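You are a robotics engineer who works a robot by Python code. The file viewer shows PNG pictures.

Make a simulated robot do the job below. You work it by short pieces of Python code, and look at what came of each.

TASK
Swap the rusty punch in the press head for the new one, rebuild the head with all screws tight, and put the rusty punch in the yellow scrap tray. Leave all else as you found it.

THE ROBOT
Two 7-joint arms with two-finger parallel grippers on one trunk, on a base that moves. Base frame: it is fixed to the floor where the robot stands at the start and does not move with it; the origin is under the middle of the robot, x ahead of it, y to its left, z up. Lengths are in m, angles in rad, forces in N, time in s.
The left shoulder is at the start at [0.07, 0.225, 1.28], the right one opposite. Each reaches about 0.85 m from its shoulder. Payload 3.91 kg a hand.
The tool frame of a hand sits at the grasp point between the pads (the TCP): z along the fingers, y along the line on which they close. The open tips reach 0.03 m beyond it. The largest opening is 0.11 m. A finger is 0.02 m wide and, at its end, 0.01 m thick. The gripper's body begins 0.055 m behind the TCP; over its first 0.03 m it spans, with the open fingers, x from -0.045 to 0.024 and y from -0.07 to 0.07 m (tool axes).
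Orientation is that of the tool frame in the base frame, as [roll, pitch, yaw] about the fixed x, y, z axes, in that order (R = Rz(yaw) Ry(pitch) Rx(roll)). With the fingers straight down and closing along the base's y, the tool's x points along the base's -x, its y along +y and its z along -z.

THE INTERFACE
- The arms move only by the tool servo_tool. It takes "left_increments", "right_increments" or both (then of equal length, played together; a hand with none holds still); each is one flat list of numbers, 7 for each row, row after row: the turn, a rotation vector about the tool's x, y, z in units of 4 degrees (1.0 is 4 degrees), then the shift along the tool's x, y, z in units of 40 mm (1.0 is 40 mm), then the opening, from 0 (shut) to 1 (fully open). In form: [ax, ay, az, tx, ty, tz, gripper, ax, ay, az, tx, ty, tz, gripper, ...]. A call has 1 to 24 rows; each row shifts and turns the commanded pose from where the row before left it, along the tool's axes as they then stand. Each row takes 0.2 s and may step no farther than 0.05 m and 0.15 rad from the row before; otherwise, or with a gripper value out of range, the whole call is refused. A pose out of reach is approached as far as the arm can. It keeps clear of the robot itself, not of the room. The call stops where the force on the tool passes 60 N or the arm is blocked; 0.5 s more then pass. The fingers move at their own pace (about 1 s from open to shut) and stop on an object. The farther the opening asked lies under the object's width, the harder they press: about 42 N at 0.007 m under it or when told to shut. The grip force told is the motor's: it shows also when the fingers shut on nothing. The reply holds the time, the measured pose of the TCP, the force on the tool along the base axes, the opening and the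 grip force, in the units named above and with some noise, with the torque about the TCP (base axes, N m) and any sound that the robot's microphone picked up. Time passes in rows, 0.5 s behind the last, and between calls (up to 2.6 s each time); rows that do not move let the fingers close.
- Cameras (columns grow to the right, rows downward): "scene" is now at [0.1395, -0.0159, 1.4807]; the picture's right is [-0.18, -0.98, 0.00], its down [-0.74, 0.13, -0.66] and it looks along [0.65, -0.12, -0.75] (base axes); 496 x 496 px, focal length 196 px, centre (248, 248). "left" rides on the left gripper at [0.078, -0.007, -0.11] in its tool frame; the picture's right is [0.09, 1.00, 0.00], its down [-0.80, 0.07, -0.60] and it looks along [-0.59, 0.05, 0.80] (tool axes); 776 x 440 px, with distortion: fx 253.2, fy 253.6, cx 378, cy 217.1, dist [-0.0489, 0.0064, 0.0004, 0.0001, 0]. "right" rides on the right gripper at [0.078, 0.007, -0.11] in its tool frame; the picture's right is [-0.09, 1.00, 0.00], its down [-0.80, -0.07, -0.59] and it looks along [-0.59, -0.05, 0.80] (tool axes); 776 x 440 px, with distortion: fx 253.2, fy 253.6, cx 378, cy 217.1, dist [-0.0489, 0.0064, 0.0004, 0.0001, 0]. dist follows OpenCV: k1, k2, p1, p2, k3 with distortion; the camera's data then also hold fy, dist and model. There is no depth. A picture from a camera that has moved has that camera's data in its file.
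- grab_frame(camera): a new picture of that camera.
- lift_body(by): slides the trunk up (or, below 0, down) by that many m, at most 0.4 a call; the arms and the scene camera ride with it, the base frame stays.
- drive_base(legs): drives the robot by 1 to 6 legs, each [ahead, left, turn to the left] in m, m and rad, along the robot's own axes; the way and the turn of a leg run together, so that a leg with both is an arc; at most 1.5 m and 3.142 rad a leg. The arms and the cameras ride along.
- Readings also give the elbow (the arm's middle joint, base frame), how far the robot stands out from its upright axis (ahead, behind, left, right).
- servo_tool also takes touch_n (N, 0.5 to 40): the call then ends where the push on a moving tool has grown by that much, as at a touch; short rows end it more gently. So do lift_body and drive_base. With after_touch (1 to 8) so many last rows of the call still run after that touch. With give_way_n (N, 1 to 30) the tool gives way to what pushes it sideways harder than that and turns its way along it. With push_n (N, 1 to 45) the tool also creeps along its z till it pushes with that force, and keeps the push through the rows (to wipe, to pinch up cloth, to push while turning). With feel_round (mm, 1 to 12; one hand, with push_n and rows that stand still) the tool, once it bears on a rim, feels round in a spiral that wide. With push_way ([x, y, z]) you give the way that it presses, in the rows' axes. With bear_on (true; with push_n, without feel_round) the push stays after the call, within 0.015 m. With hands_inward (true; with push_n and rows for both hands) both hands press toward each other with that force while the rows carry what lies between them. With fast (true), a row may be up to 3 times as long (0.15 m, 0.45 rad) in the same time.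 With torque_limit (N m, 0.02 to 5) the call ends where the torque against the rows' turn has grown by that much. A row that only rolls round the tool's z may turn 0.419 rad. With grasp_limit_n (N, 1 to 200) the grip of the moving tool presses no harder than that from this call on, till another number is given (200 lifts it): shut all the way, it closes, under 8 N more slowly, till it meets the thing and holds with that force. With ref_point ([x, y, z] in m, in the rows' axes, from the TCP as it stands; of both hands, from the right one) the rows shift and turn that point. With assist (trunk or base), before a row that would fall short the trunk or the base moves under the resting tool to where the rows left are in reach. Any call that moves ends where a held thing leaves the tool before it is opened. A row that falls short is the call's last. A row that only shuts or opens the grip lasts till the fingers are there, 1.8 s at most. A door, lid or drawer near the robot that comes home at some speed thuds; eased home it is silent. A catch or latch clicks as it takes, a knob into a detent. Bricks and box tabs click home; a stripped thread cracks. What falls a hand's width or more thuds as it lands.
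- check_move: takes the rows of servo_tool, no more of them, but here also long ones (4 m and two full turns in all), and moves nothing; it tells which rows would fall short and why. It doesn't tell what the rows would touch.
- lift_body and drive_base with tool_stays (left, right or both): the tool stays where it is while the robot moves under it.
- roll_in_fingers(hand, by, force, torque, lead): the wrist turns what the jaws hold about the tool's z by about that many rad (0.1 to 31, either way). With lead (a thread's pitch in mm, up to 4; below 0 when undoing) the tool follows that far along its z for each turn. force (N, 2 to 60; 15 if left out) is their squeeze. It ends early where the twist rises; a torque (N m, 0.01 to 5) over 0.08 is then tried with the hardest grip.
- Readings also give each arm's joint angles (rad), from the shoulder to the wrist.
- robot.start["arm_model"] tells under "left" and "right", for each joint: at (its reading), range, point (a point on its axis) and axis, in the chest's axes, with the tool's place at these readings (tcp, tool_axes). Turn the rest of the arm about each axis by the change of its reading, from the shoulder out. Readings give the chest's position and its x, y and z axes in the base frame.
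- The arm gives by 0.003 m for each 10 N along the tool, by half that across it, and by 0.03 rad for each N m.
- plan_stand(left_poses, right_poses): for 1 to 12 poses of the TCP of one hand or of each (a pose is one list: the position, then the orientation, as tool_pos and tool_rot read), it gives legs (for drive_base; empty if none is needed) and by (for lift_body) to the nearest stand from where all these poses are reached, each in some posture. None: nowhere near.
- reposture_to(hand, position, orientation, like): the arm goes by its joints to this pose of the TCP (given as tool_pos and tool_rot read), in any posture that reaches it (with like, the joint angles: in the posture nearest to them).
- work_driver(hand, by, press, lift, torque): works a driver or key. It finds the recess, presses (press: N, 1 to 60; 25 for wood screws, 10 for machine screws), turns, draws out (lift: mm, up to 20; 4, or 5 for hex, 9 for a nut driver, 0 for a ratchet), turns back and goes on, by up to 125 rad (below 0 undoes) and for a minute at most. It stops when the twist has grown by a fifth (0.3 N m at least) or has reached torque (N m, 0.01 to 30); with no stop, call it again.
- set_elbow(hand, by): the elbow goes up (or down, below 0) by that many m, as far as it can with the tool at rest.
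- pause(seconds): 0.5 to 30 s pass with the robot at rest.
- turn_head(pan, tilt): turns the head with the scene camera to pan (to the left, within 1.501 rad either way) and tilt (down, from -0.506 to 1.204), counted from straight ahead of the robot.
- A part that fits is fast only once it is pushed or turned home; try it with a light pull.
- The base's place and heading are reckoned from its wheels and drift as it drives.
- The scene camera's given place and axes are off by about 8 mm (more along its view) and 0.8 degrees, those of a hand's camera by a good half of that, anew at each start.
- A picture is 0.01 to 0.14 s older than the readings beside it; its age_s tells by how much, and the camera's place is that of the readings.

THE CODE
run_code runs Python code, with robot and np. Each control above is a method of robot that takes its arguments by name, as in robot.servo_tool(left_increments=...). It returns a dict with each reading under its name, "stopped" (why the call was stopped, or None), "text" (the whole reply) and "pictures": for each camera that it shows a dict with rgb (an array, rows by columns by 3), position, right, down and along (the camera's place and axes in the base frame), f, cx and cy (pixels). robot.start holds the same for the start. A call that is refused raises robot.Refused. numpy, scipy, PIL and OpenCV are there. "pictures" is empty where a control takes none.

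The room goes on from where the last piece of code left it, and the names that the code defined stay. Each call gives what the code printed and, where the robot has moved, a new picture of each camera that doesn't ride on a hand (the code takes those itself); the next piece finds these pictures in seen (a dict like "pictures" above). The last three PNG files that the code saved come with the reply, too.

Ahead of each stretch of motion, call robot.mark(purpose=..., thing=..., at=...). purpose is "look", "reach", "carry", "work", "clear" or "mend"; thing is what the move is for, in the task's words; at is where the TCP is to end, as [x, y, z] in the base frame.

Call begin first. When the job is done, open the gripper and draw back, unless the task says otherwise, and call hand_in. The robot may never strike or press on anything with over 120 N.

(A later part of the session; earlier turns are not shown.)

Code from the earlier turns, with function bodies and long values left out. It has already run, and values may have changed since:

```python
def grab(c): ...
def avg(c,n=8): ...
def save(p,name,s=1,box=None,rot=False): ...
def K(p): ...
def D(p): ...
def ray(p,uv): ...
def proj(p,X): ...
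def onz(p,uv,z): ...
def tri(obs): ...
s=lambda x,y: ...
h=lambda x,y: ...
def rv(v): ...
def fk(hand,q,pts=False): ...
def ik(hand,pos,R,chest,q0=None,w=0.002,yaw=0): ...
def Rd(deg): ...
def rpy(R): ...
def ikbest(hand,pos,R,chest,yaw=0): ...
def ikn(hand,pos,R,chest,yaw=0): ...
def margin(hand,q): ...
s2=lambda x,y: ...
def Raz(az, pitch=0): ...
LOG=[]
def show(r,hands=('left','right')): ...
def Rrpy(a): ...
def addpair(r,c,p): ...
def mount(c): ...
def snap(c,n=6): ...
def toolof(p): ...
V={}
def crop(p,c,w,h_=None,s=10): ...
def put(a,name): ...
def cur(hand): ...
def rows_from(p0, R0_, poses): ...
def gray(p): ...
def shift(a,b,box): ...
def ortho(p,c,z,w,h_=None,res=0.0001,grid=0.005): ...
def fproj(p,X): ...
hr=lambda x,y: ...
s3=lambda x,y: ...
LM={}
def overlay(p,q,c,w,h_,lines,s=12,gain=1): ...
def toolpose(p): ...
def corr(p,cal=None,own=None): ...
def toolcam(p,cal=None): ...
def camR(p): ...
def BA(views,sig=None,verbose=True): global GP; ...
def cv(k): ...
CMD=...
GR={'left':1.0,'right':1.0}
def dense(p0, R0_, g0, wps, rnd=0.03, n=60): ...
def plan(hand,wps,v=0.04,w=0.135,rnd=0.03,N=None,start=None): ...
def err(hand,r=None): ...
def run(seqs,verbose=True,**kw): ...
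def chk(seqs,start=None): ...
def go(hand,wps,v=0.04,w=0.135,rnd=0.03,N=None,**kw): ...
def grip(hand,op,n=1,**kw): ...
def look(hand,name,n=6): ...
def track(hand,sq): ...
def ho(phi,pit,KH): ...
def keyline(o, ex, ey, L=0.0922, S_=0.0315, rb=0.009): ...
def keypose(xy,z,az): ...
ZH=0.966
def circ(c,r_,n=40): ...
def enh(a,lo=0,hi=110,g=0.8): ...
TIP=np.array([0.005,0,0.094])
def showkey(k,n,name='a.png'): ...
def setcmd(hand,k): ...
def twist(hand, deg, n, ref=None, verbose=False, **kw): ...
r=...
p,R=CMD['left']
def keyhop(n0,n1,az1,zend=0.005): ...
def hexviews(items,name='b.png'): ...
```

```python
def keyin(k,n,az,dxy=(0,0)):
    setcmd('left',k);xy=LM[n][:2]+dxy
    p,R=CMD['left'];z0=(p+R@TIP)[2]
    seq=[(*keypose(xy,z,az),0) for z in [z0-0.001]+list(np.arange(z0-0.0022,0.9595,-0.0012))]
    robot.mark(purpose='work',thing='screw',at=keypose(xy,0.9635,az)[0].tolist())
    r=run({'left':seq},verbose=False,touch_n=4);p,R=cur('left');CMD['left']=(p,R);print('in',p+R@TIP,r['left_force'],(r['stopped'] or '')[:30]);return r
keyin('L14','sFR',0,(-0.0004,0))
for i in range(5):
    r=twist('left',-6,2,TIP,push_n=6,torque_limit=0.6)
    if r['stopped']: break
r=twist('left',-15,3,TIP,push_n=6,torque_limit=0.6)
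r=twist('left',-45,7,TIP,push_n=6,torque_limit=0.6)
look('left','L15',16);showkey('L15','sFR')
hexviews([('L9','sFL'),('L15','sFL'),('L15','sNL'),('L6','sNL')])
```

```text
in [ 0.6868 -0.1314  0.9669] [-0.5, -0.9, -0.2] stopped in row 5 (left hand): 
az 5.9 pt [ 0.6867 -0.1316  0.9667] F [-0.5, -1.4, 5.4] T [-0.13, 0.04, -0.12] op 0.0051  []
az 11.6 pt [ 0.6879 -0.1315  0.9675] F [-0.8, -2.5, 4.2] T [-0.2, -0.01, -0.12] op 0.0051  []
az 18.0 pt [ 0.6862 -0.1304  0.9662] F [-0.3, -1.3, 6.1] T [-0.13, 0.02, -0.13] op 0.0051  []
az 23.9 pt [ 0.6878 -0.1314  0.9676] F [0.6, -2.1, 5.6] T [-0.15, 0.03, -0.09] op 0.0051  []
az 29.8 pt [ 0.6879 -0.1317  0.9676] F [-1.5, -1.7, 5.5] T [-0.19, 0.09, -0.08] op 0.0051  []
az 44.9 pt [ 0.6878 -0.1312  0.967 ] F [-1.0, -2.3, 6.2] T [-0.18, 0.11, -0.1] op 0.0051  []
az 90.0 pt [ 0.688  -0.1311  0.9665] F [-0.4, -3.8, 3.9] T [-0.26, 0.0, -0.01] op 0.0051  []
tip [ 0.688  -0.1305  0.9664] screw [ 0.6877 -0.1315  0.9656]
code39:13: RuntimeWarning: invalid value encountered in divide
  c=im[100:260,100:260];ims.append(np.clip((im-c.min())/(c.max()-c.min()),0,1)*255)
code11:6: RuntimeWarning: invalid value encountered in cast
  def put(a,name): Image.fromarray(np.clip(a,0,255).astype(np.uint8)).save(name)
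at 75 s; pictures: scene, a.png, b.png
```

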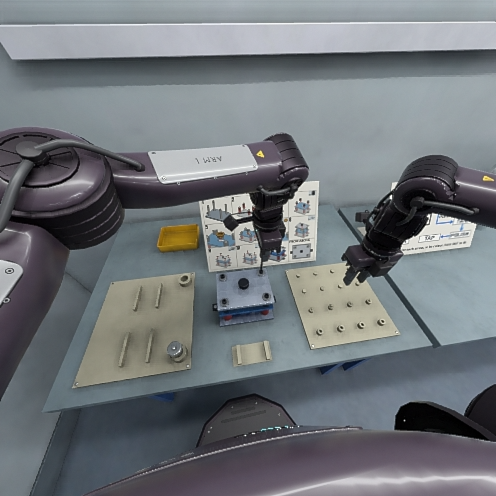

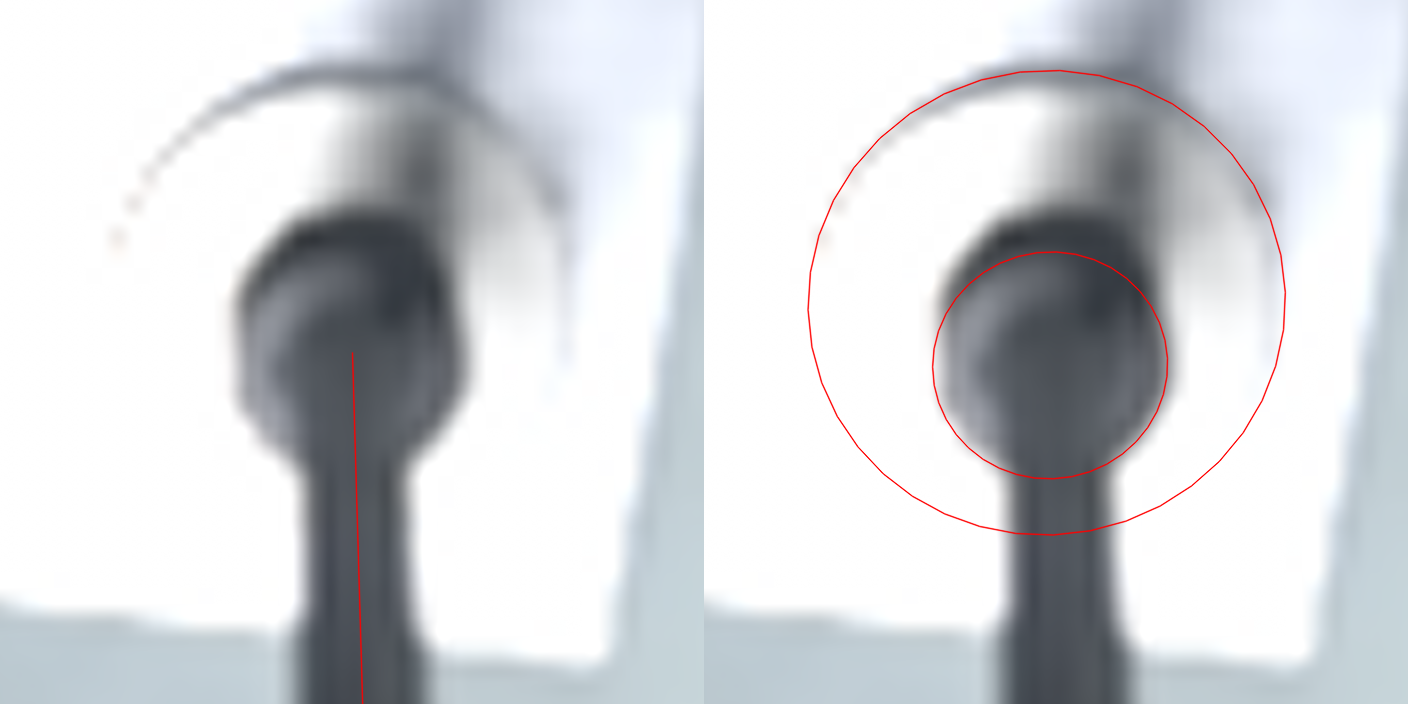

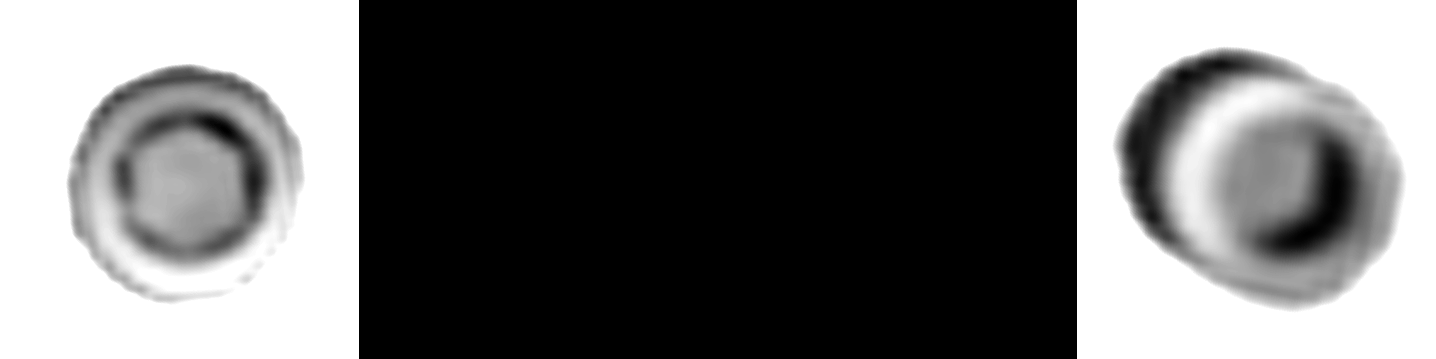

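```python
keyhop('sFR','sNR',0,zend=0.007)
look('left','L16',16);showkey('L16','sNR')
hexviews([('L9','sFR'),('L16','sFR'),('L16','sFL'),('L16','sNL'),('L15','sNR')])
save(V['L16'],'l.png',2,rot=True)
```

```text
14 rows: every row is in reach
t 77.8 stopped: None | left joints allow a turn about the tool's z of: [0.873, -2.967]
  left p [0.5987, -0.1278, 1.0655] rpy [-3.134, 0.01, 0.006] F [-0.1, -0.6, 0.0] T [-0.03, 0.03, 0.0] op 0.0051 g 41.9 q [ 2.17 -0.2  -2.01  1.57 -1.    0.6   0.24]
   err mm/mrad [ 0.2 -0.1 -1.5] [ 7.6 10.   6. ]
tip [ 0.6032 -0.1274  0.9717] screw [ 0.6035 -0.1277  0.9663]
at 78 s; pictures: scene, a.png, b.png, l.png
```

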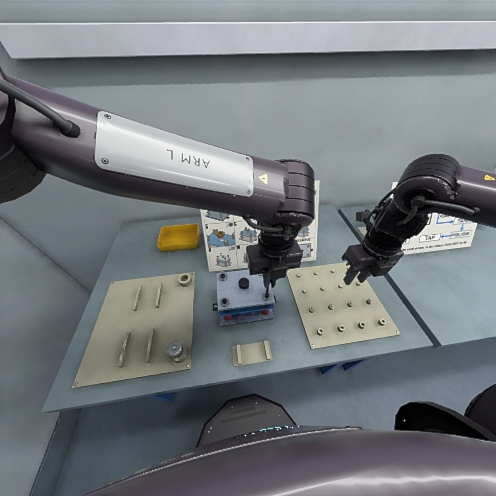

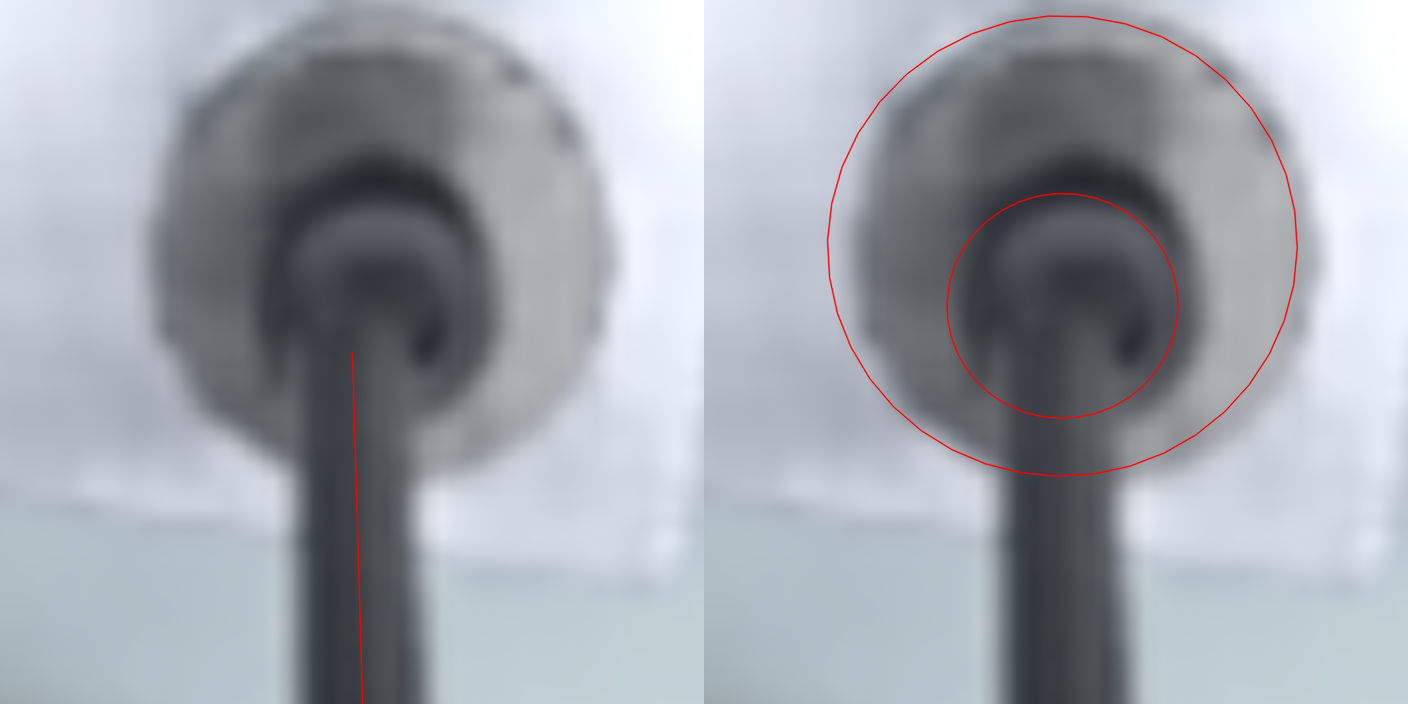

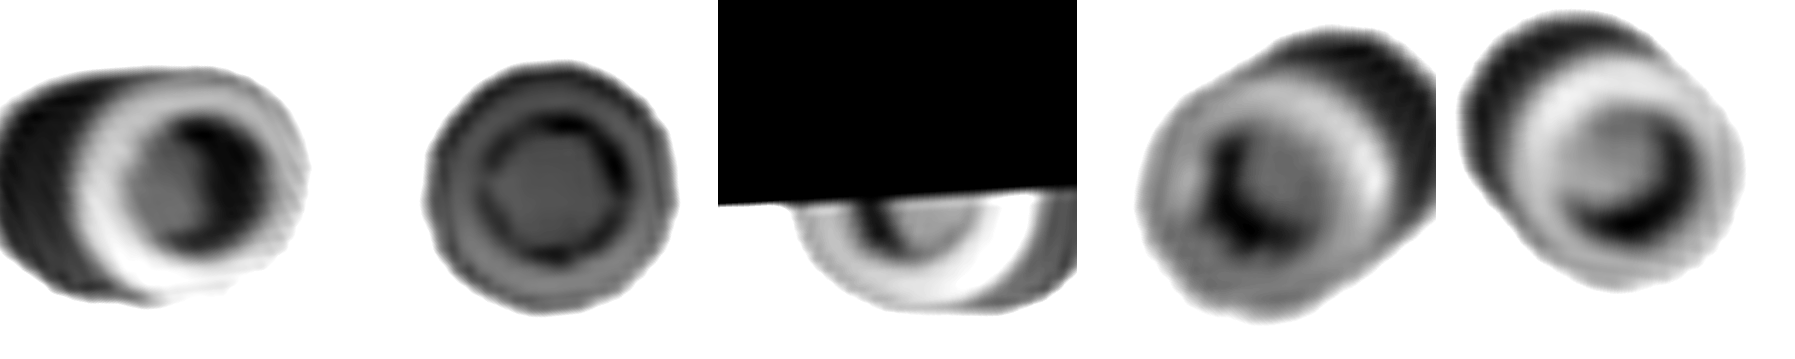

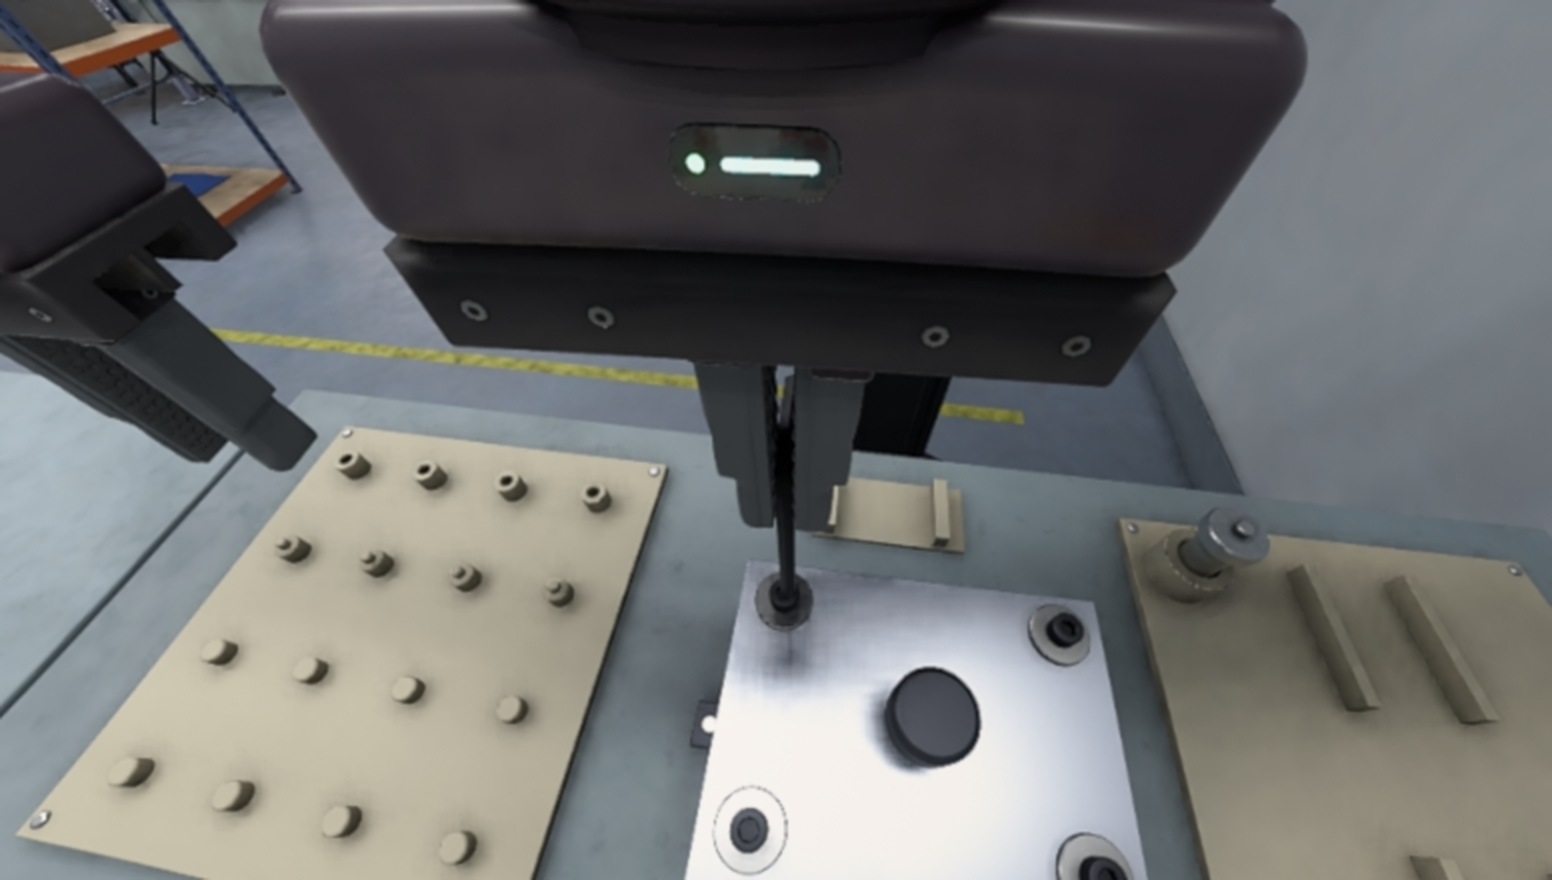

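```python
def setcmd(hand,k): CMD[hand]=(V[k]['tool'][0].copy(),V[k]['tool'][1].copy())
def keyin(k,off,az):
    setcmd('left',k);p,R=CMD['left'];tip=p+R@TIP;xy=(tip+R@[off[0],off[1],0])[:2];z0=tip[2]
    seq=[(*keypose(xy,z,az),0) for z in [z0-0.001]+list(np.arange(z0-0.0022,0.9595,-0.0012))]
    robot.mark(purpose='work',thing='screw',at=keypose(xy,0.9635,az)[0].tolist())
    r=run({'left':seq},verbose=False,touch_n=5);p,R=cur('left');CMD['left']=(p,R);print('in',p+R@TIP,r['left_force'],(r['stopped'] or '')[:30]);return r
keyin('L16',(0.0013,0.0014),0)
r=twist('left',-12,3,TIP,push_n=6,torque_limit=0.6)
r=twist('left',-83,12,TIP,push_n=6,torque_limit=0.6)
look('left','L17',16);showkey('L17','sNR')
```

```text
in [ 0.6038 -0.1278  0.9637] [-0.9, -0.8, -0.2] stopped in row 10 (left hand):
az 11.6 pt [ 0.6031 -0.1279  0.9634] F [-3.2, 0.8, 5.5] T [0.02, 0.07, -0.14] op 0.0051  []
az 94.7 pt [ 0.6045 -0.127   0.9628] F [-2.2, -0.7, 6.7] T [0.06, 0.17, -0.04] op 0.0051  []
tip [ 0.6044 -0.1273  0.9638] screw [ 0.6035 -0.1277  0.9663]
at 84 s; pictures: scene, a.png
```

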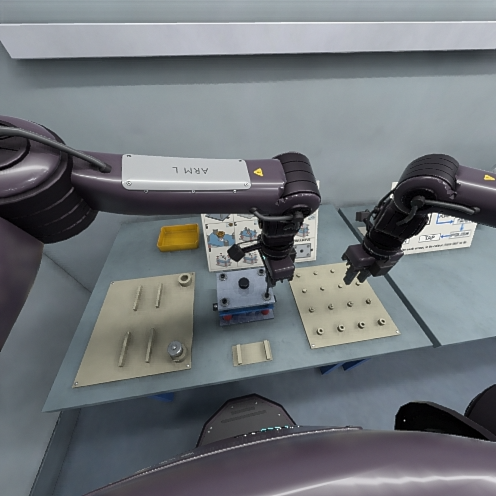

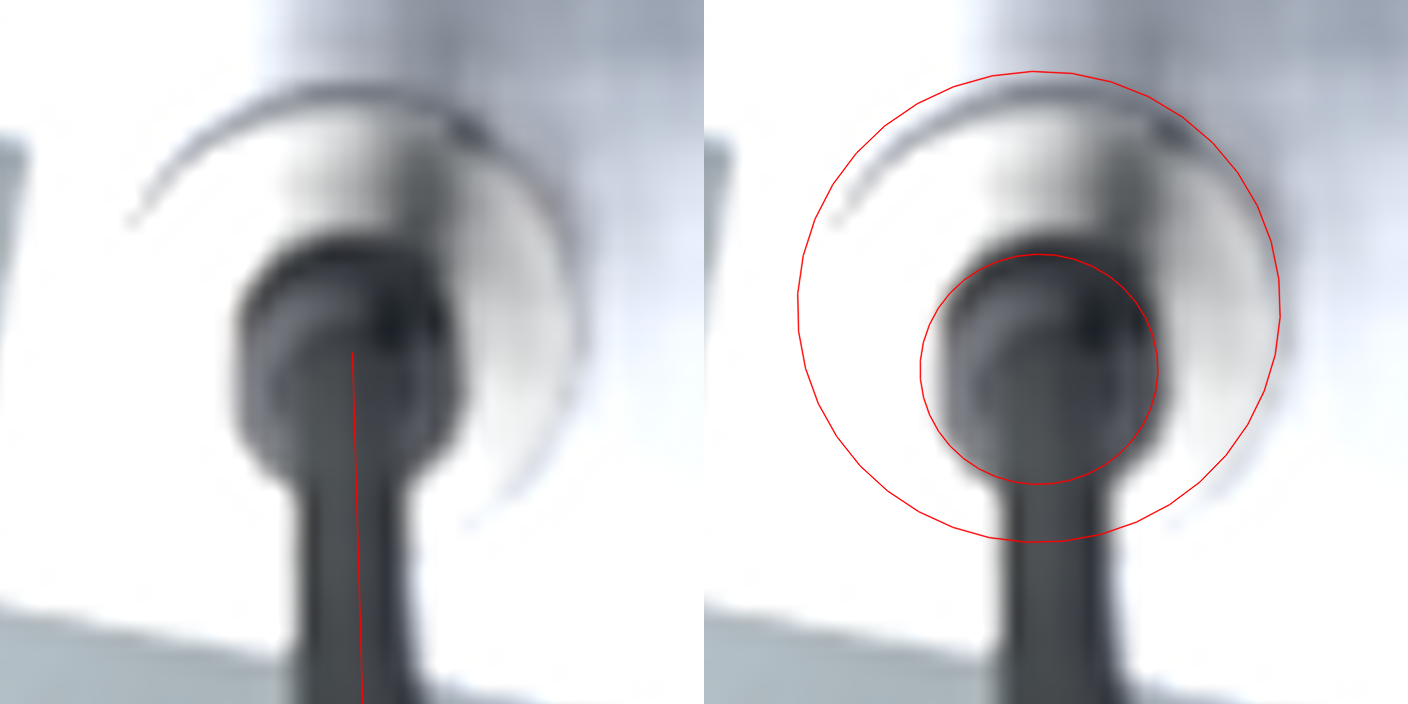

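```python
p0,R0_=CMD['left']
LP=(np.array([0.60,0.35,1.15]),Raz(30))
a=plan('left',[(p0+[0,0,0.018],R0_),(p0+[-0.005,0.05,0.06],Raz(85)),LP],rnd=[0.005,0.04],v=0.045)
setcmd('right','R9')
pr=np.array([*LM['sNR'][:2],1.012])
b=plan('right',[(pr+[0,-0.02,0.035],Raz(0),0.024),(pr,)],v=0.035)
n=max(len(a),7+len(b))
sq={'left':a+[a[-1]]*(n-len(a)),'right':[(*CMD['right'],GR['right'])]*(n-len(b))+b}
if chk(sq):
    robot.mark(purpose='reach',thing='near right screw',at=[*LM['sNR'][:2].tolist(),0.99])
    r=run(sq)
    q=look('right','R18',12);look('left','L18')
    save(V['R18'],'r.png',2,rot=True);save(V['L18'],'l.png',2,rot=True)
    put(overlay(V['R18'],q,fproj(q,LM['sNR']),70,70,[circ([*LM['sNR'][:2],ZH],0.0062),circ([*LM['sNR'][:2],ZH-0.0085],0.013)],s=14,gain=1.5),'a.png')
```

```text
17 rows: left hand would fall short: row 13, 14 (row 13: joint 3, 5 at its end (1 is at the shoulder); short by 0.01 m and 0.017 rad; another posture of the arm reaches the last pose; with assist the robot looks for a place from which the rows are in reach)
at 84 s; pictures: scene
```

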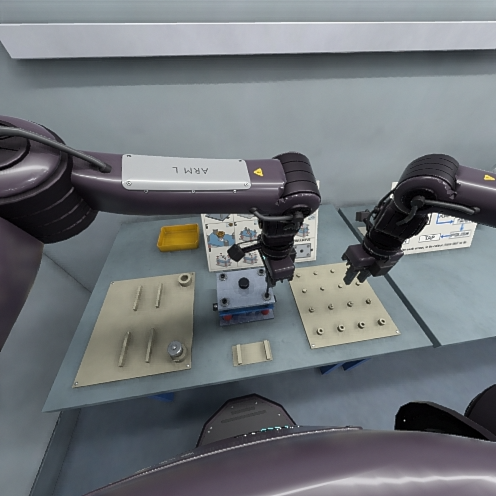

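```python
LP=(np.array([0.64,0.35,1.10]),Raz(30,15))
a=plan('left',[(p0+[0,0,0.018],R0_),(p0+[-0.005,0.05,0.055],Raz(85)),LP],rnd=[0.005,0.04],v=0.045)
n=max(len(a),7+len(b))
sq={'left':a+[a[-1]]*(n-len(a)),'right':[(*CMD['right'],GR['right'])]*(n-len(b))+b}
if chk(sq):
    robot.mark(purpose='reach',thing='near right screw',at=[*LM['sNR'][:2].tolist(),0.99])
    r=run(sq)
    q=look('right','R18',12);look('left','L18')
    save(V['R18'],'r.png',2,rot=True);save(V['L18'],'l.png',2,rot=True)
    put(overlay(V['R18'],q,fproj(q,LM['sNR']),70,70,[circ([*LM['sNR'][:2],ZH],0.0062),circ([*LM['sNR'][:2],ZH-0.0085],0.013)],s=14,gain=1.5),'a.png')
```

```text
17 rows: every row is in reach
t 89.0 stopped: None | left joints allow a turn about the tool's z of: [2.618, -3.142] / right joints allow a turn about the tool's z of: [3.142, -2.967]
  left p [0.6378, 0.3482, 1.0992] rpy [-3.141, -0.266, 0.527] F [-0.5, 0.2, -0.2] T [-0.04, -0.02, -0.01] op 0.0051 g 41.7 q [ 2.58  1.18 -2.46  2.11 -1.4   0.06 -0.24]
  right p [0.6037, -0.1285, 1.011] rpy [3.138, 0.007, -0.005] F [0.3, 0.6, -0.5] T [0.01, 0.0, 0.03] op 0.0243 g 0.1 q [ 2.01  0.57 -2.09  2.07 -1.17  0.2  -0.13]
   err mm/mrad [-2.2 -1.8 -0.8] [ 2.6 -3.3  3.6]
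   err mm/mrad [ 0.2 -0.8 -1. ] [-3.6  7.  -5. ]
at 89 s; pictures: scene, r.png, l.png, a.png
```

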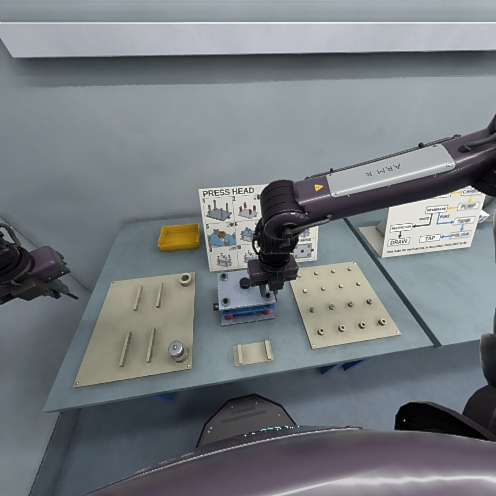

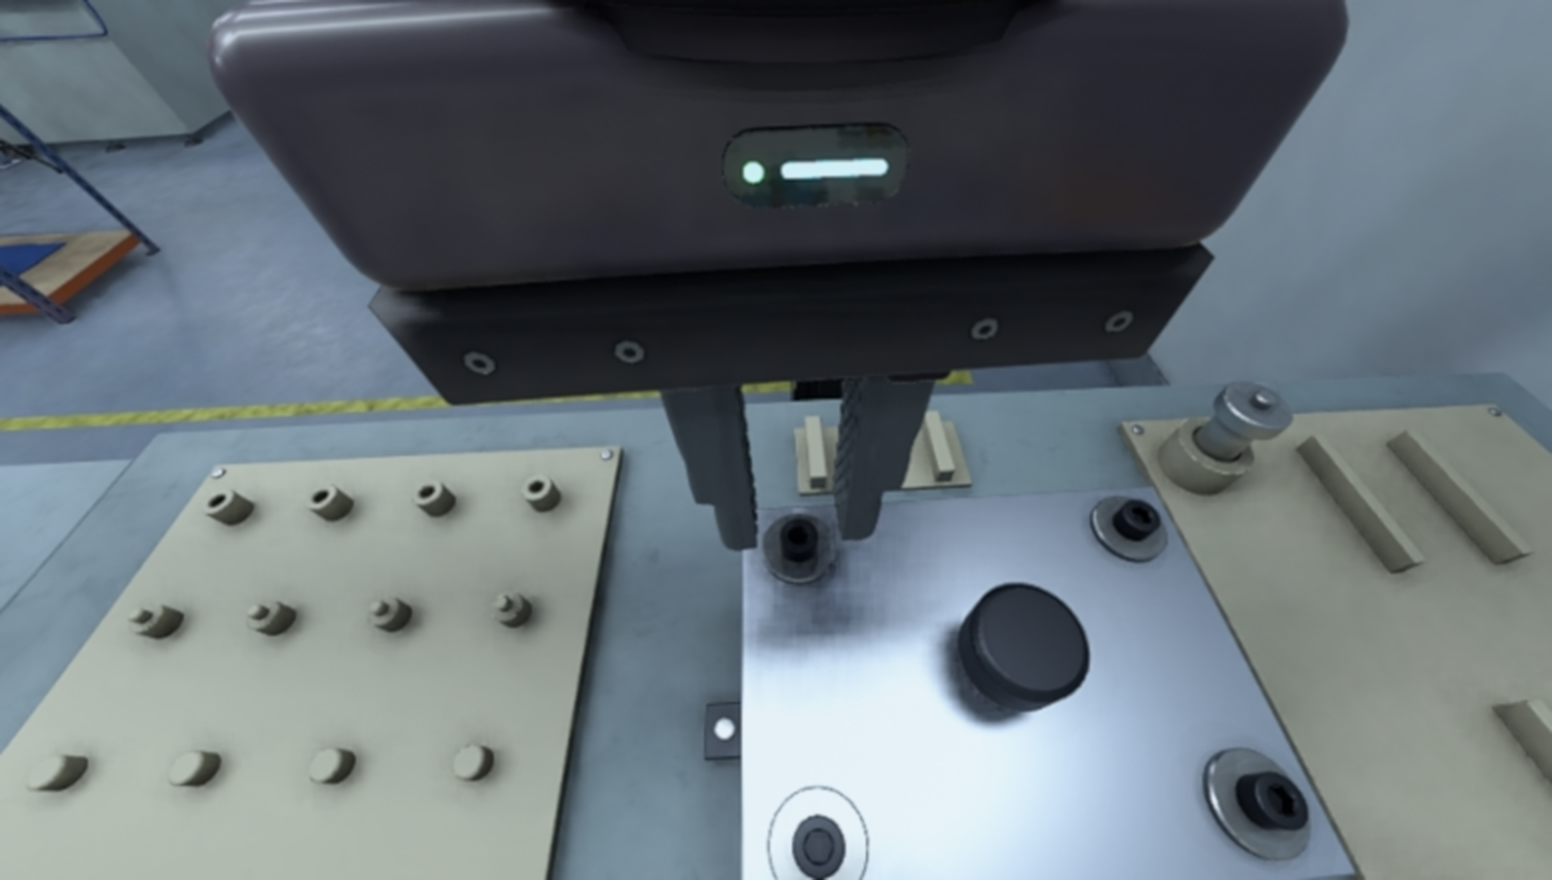

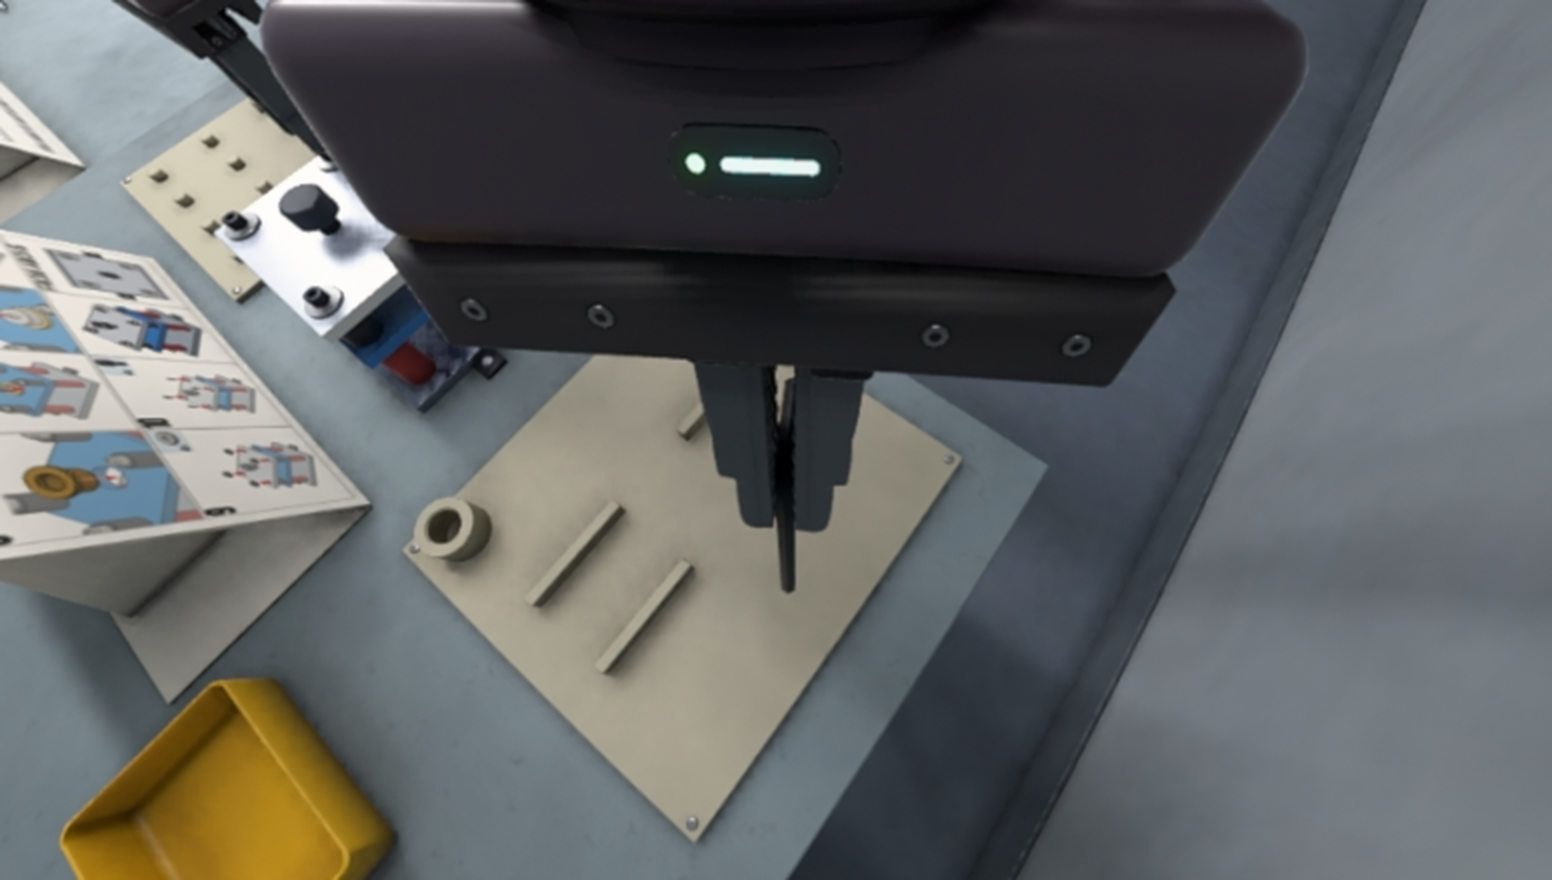

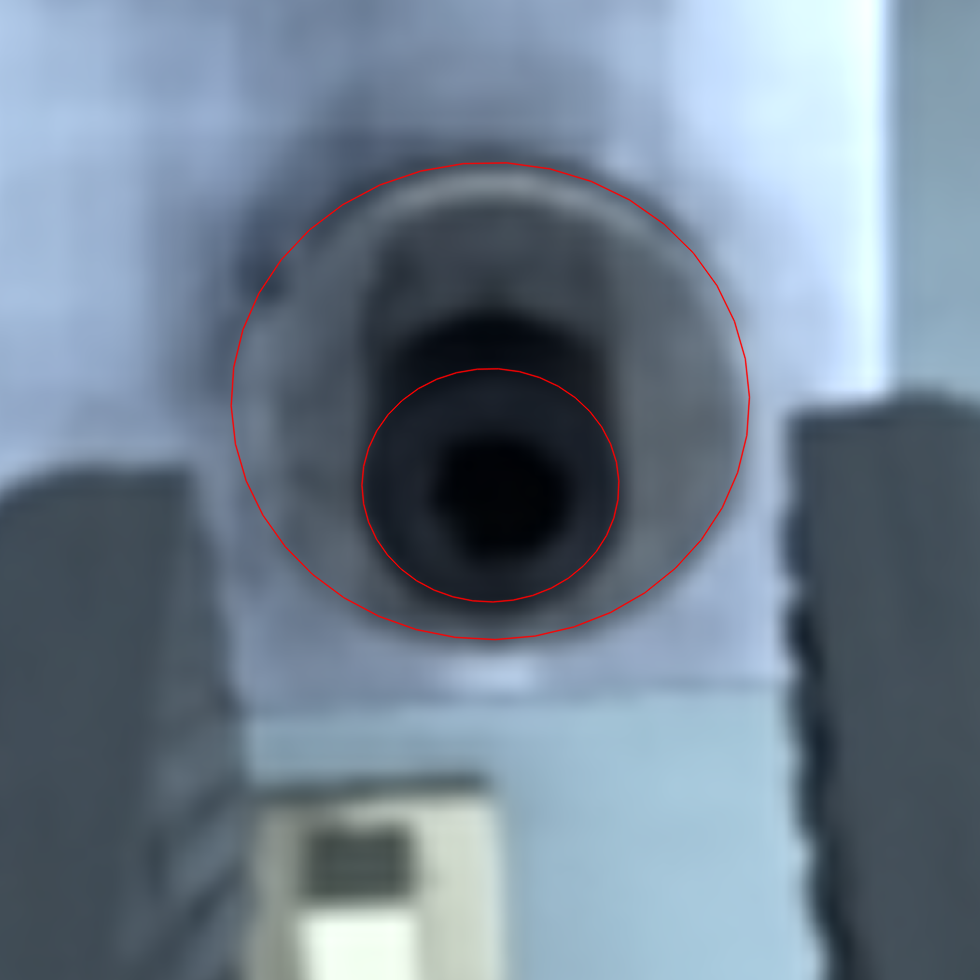

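```python
setcmd('right','R18')
xy=LM['sNR'][:2]
seq=[(np.array([*xy,z]),Raz(0),0.02/0.11) for z in [1.005,0.999,0.995,0.993,0.9915,0.99,0.9885,0.987,0.9855,0.984,0.9825]]
r=run({'right':seq},touch_n=3)
q=look('right','R19',12);print(V['R19']['tool'][0])
put(overlay(V['R19'],q,fproj(q,LM['sNR']),70,70,[circ([*LM['sNR'][:2],ZH],0.0062),circ([*LM['sNR'][:2],ZH-0.0085],0.013)],s=14,gain=2),'a.png')
```

```text
t 90.9 stopped: stopped in row 7 (right hand): the force on the tool changed by as much as was asked; the commanded pose now lies on the row's line, as far along as the tool got | right joints allow a turn about the tool's z of: [3.142, -2.967] / stopped in row 7 (right hand): the force on the tool changed by as much as was asked; the commanded pose now lies on the row's line, as far along as the tool got
  right p [0.6034, -0.127, 0.993] rpy [-3.138, -0.003, 0.005] F [0.8, -0.9, 0.3] T [0.0, 0.02, 0.02] op 0.0202 g 0.0 q [ 1.97  0.56 -2.1   2.06 -1.14  0.14 -0.13]
   err mm/mrad [-0.1  0.7 10.5] [ 3.6 -3.   5. ]
[ 0.6031 -0.1271  0.9922]
at 91 s; pictures: scene, a.png
```

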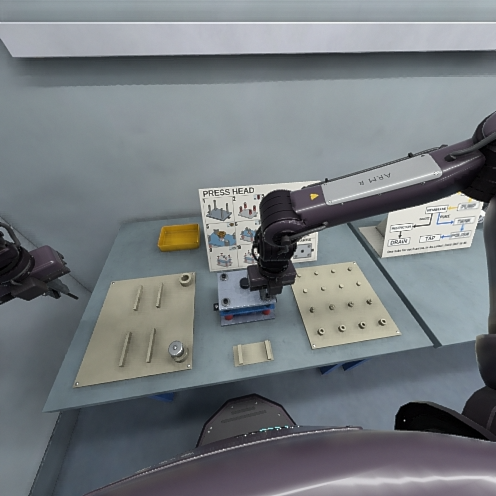

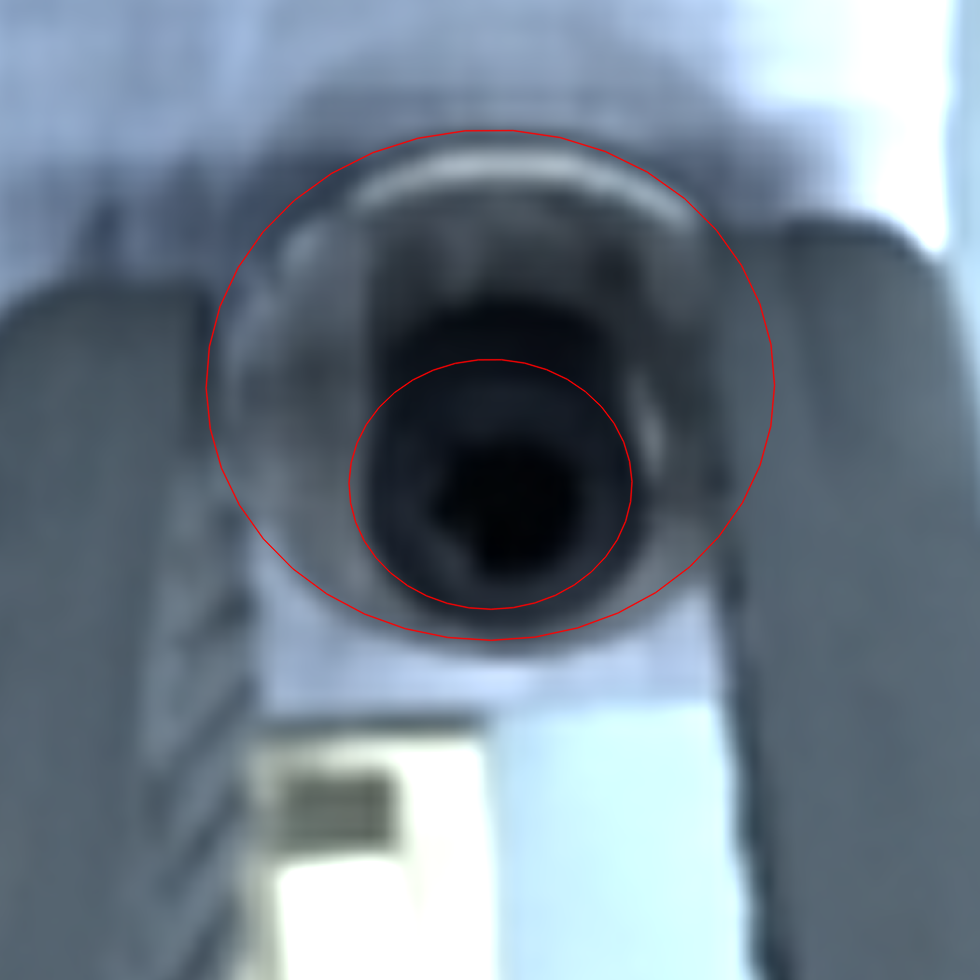

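```python
def tover(k,items,c=(0,0,0.028),w=70,s=14,hi=150,lines=()):
    p=dict(V[k]);tq=toolcam(V[k]);p['rgb']=enh(p['rgb'],0,hi,0.7)
    return overlay(p,tq,fproj(tq,c),w,w,[circ(c_,r_) for c_,r_ in items]+list(lines),s=s)
put(np.hstack([tover('R19',[((0,0,z),0.0125),((0,0,z-0.008),0.006),((0,0,z),0.006)],w=60) for z in (0.0305,0.034)]),'a.png')
```

```text
at 91 s; pictures: a.png
```

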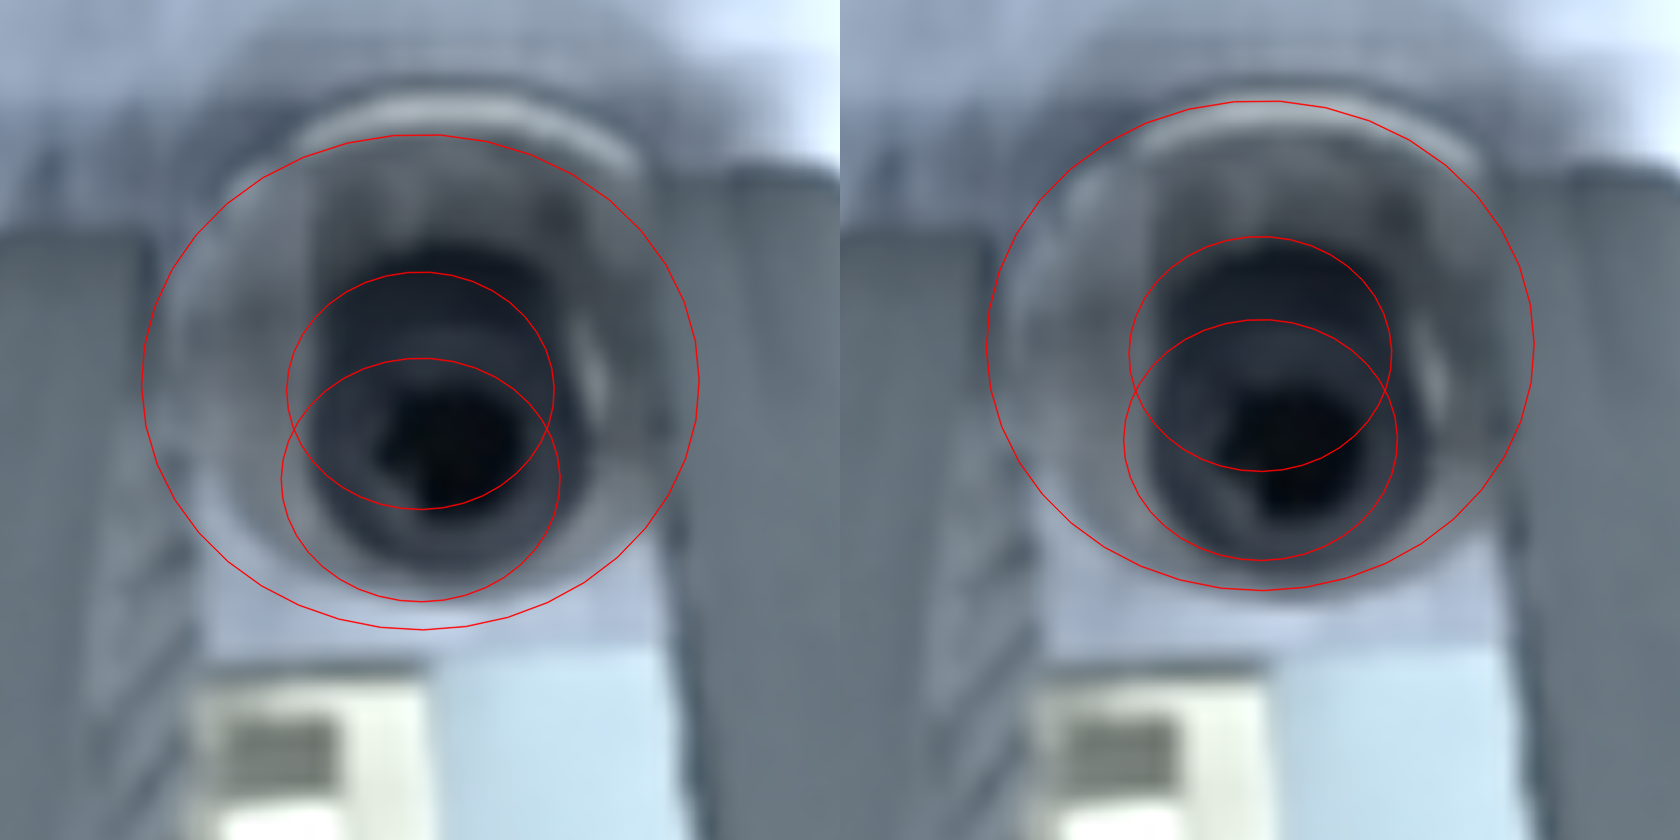

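```python
setcmd('right','R19');p,R=CMD['right']
robot.mark(purpose='work',thing='near right screw',at=p.tolist())
r=run({'right':[(p+R@[0.0006,0.0013,-0.001],Raz(0),0.02/0.11)]},verbose=False);print(r['right_tool_pos'])
r=robot.roll_in_fingers(hand='right',by=-9.4,force=15,lead=-1.0);show(r,['right'])
CMD['right']=cur('right');GR['right']=r['right_opening']/0.11
q=look('right','R20',12);print(V['R20']['tool'][0])
put(tover('R20',[((0,0,z),0.0125) for z in [0.033]]+[((0,0,0.0225),0.006)],w=70),'a.png')
save(V['R20'],'r.png',2,rot=True)
```

```text
[0.6043, -0.1276, 0.9931]
t 136.6 stopped: None | fingers rolled: -9.407 / strokes: 5
  right p [0.6051, -0.127, 0.9943] rpy [-3.134, -0.005, -0.003] F [-0.2, -0.2, -0.1] T [0.03, 0.02, 0.01] op 0.0216 g 0.0 q [ 1.66  0.66 -1.74  2.02 -1.43  0.   -0.21]
[ 0.6039 -0.1276  0.9943]
at 137 s; pictures: scene, a.png, r.png
```

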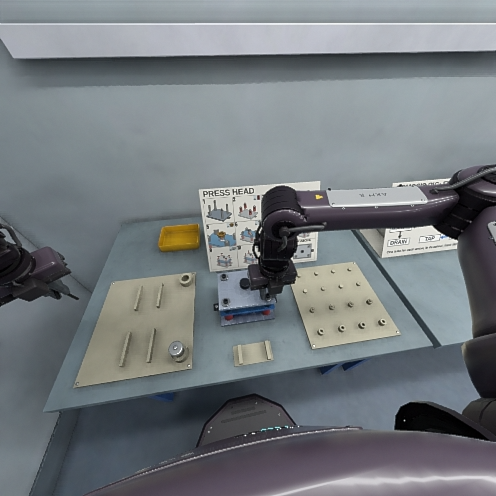

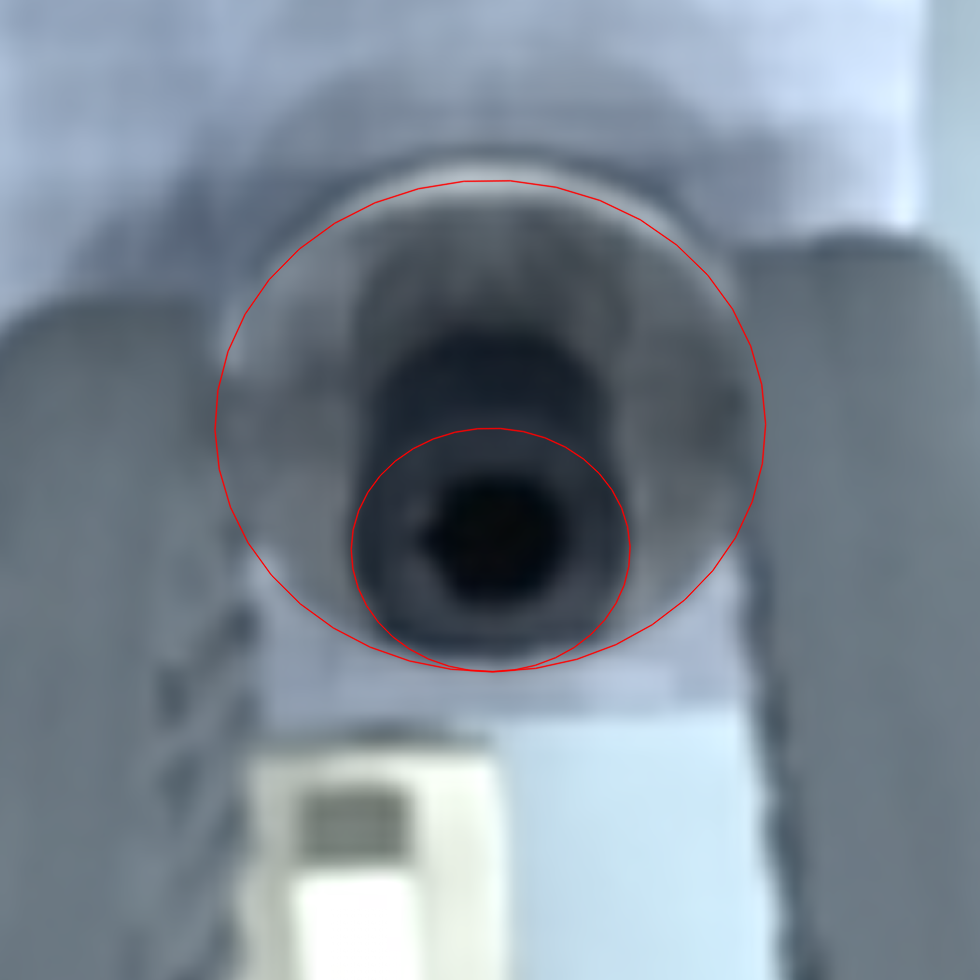

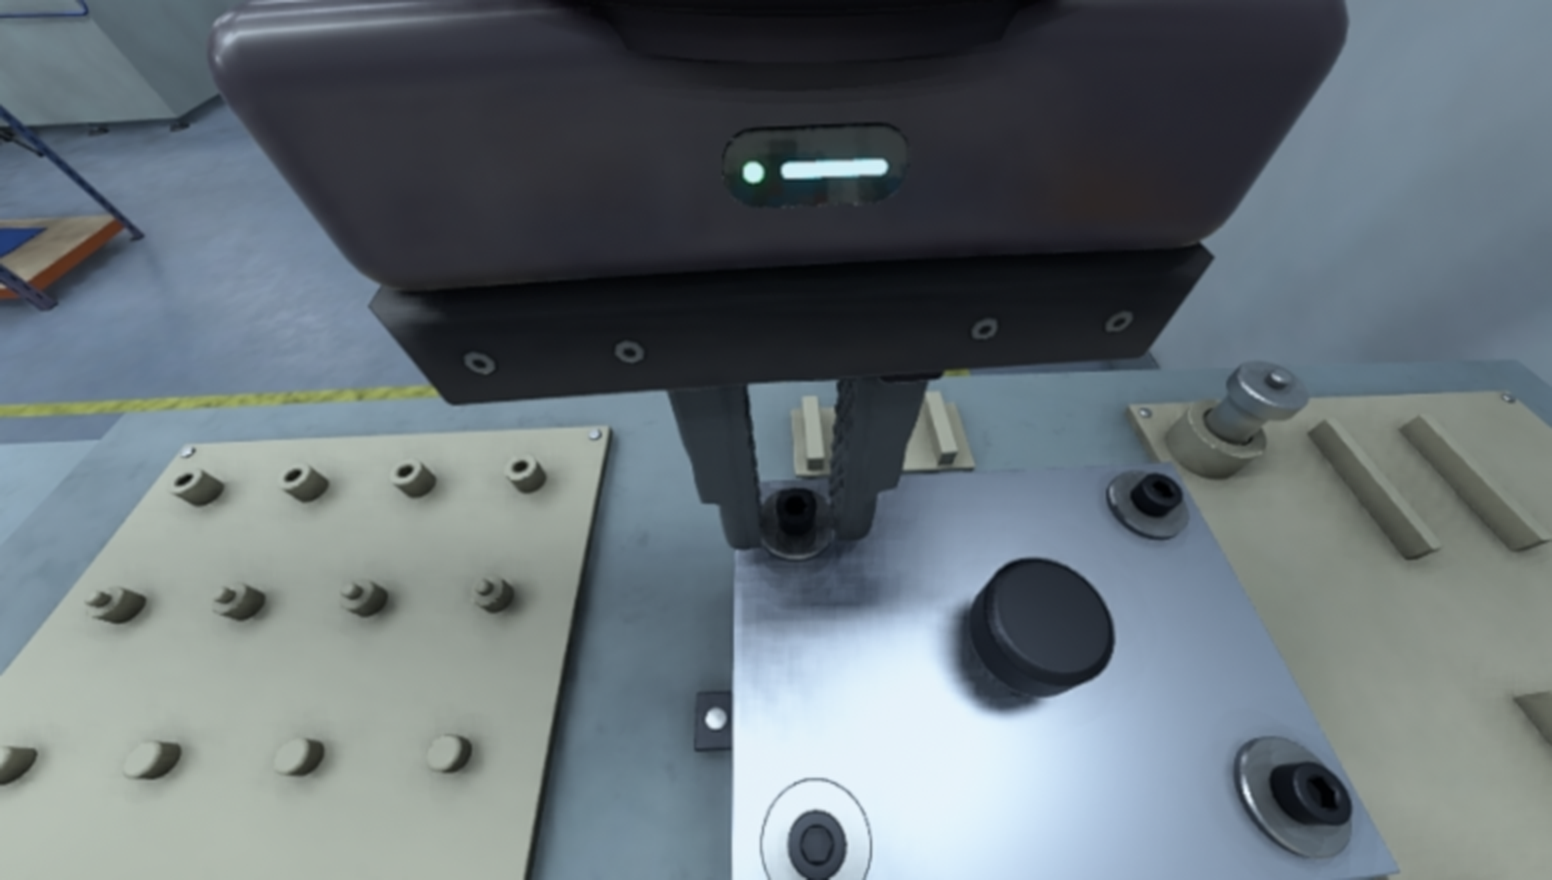

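```python
def azof(R): return np.degrees(np.arctan2(R[1,0],R[0,0]))
AZ={'right':0.0}
def rollrows(deg,dz,g):
    n=int(np.ceil(abs(deg)/23.5));w=np.ones(n+1);w[0]=w[-1]=0.5;w/=w.sum()
    return [x for f in w for x in [0,0,float(-deg*f/4),0,0,float(-dz*f/0.04),g]]   # deg>0: anticlockwise from above, dz>0: up
def still(g,n=1): return [0,0,0,0,0,0,g]*n
def sv(rows,hand='right',**kw):
    r=robot.servo_tool(**{hand+'_increments':rows},**kw);LOG.append(r);CMD[hand]=cur(hand);GR[hand]=rows[-1];return r
def line(r,hand='right'):
    print('t',r['time_s'],'az %.0f'%azof(Rrpy(r[hand+'_tool_rot'])),r[hand+'_tool_pos'],'F',r[hand+'_force'],'T',r[hand+'_wrist_torque'],'op',r[hand+'_opening'],r[hand+'_gripper_force'],(r['stopped'] or '')[:90],[l for l in r['text'].split('\n') if any(w in l.lower() for w in('sound','heard','microph','click','thud'))])
A0,A1=-160,145;OP=0.0205/0.11
print(robot.check_move(right_increments=[0,0,40,0,0,0,OP,0,0,-38,0,0,0,OP,0,0,-38.25,0,0,0,OP])['text'])
r=sv(rollrows(A0-0,0,OP));line(r)
look('right','R21',10)
r=sv(still(0)+rollrows(A1-A0,0.00085+0.0008,0)+still(0,3),grasp_limit_n=20);line(r)
look('right','R22',10)
put(np.hstack([tover(k,[((0,0,z),0.0125),((0,0,0.0225),0.006)],w=60) for k,z in (('R21',0.033),('R22',0.0345))]),'a.png')
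```

```text
every row is in reach
t 138.5 az -160 [0.6048, -0.1272, 0.9946] F [0.3, 0.6, 0.3] T [0.0, -0.02, 0.01] op 0.0208 0.1  []
t 143.5 az 145 [0.6035, -0.1283, 0.995] F [-0.2, -0.1, -0.2] T [-0.03, -0.02, 0.04] op 0.0118 17.2  []
at 144 s; pictures: scene, a.png
```

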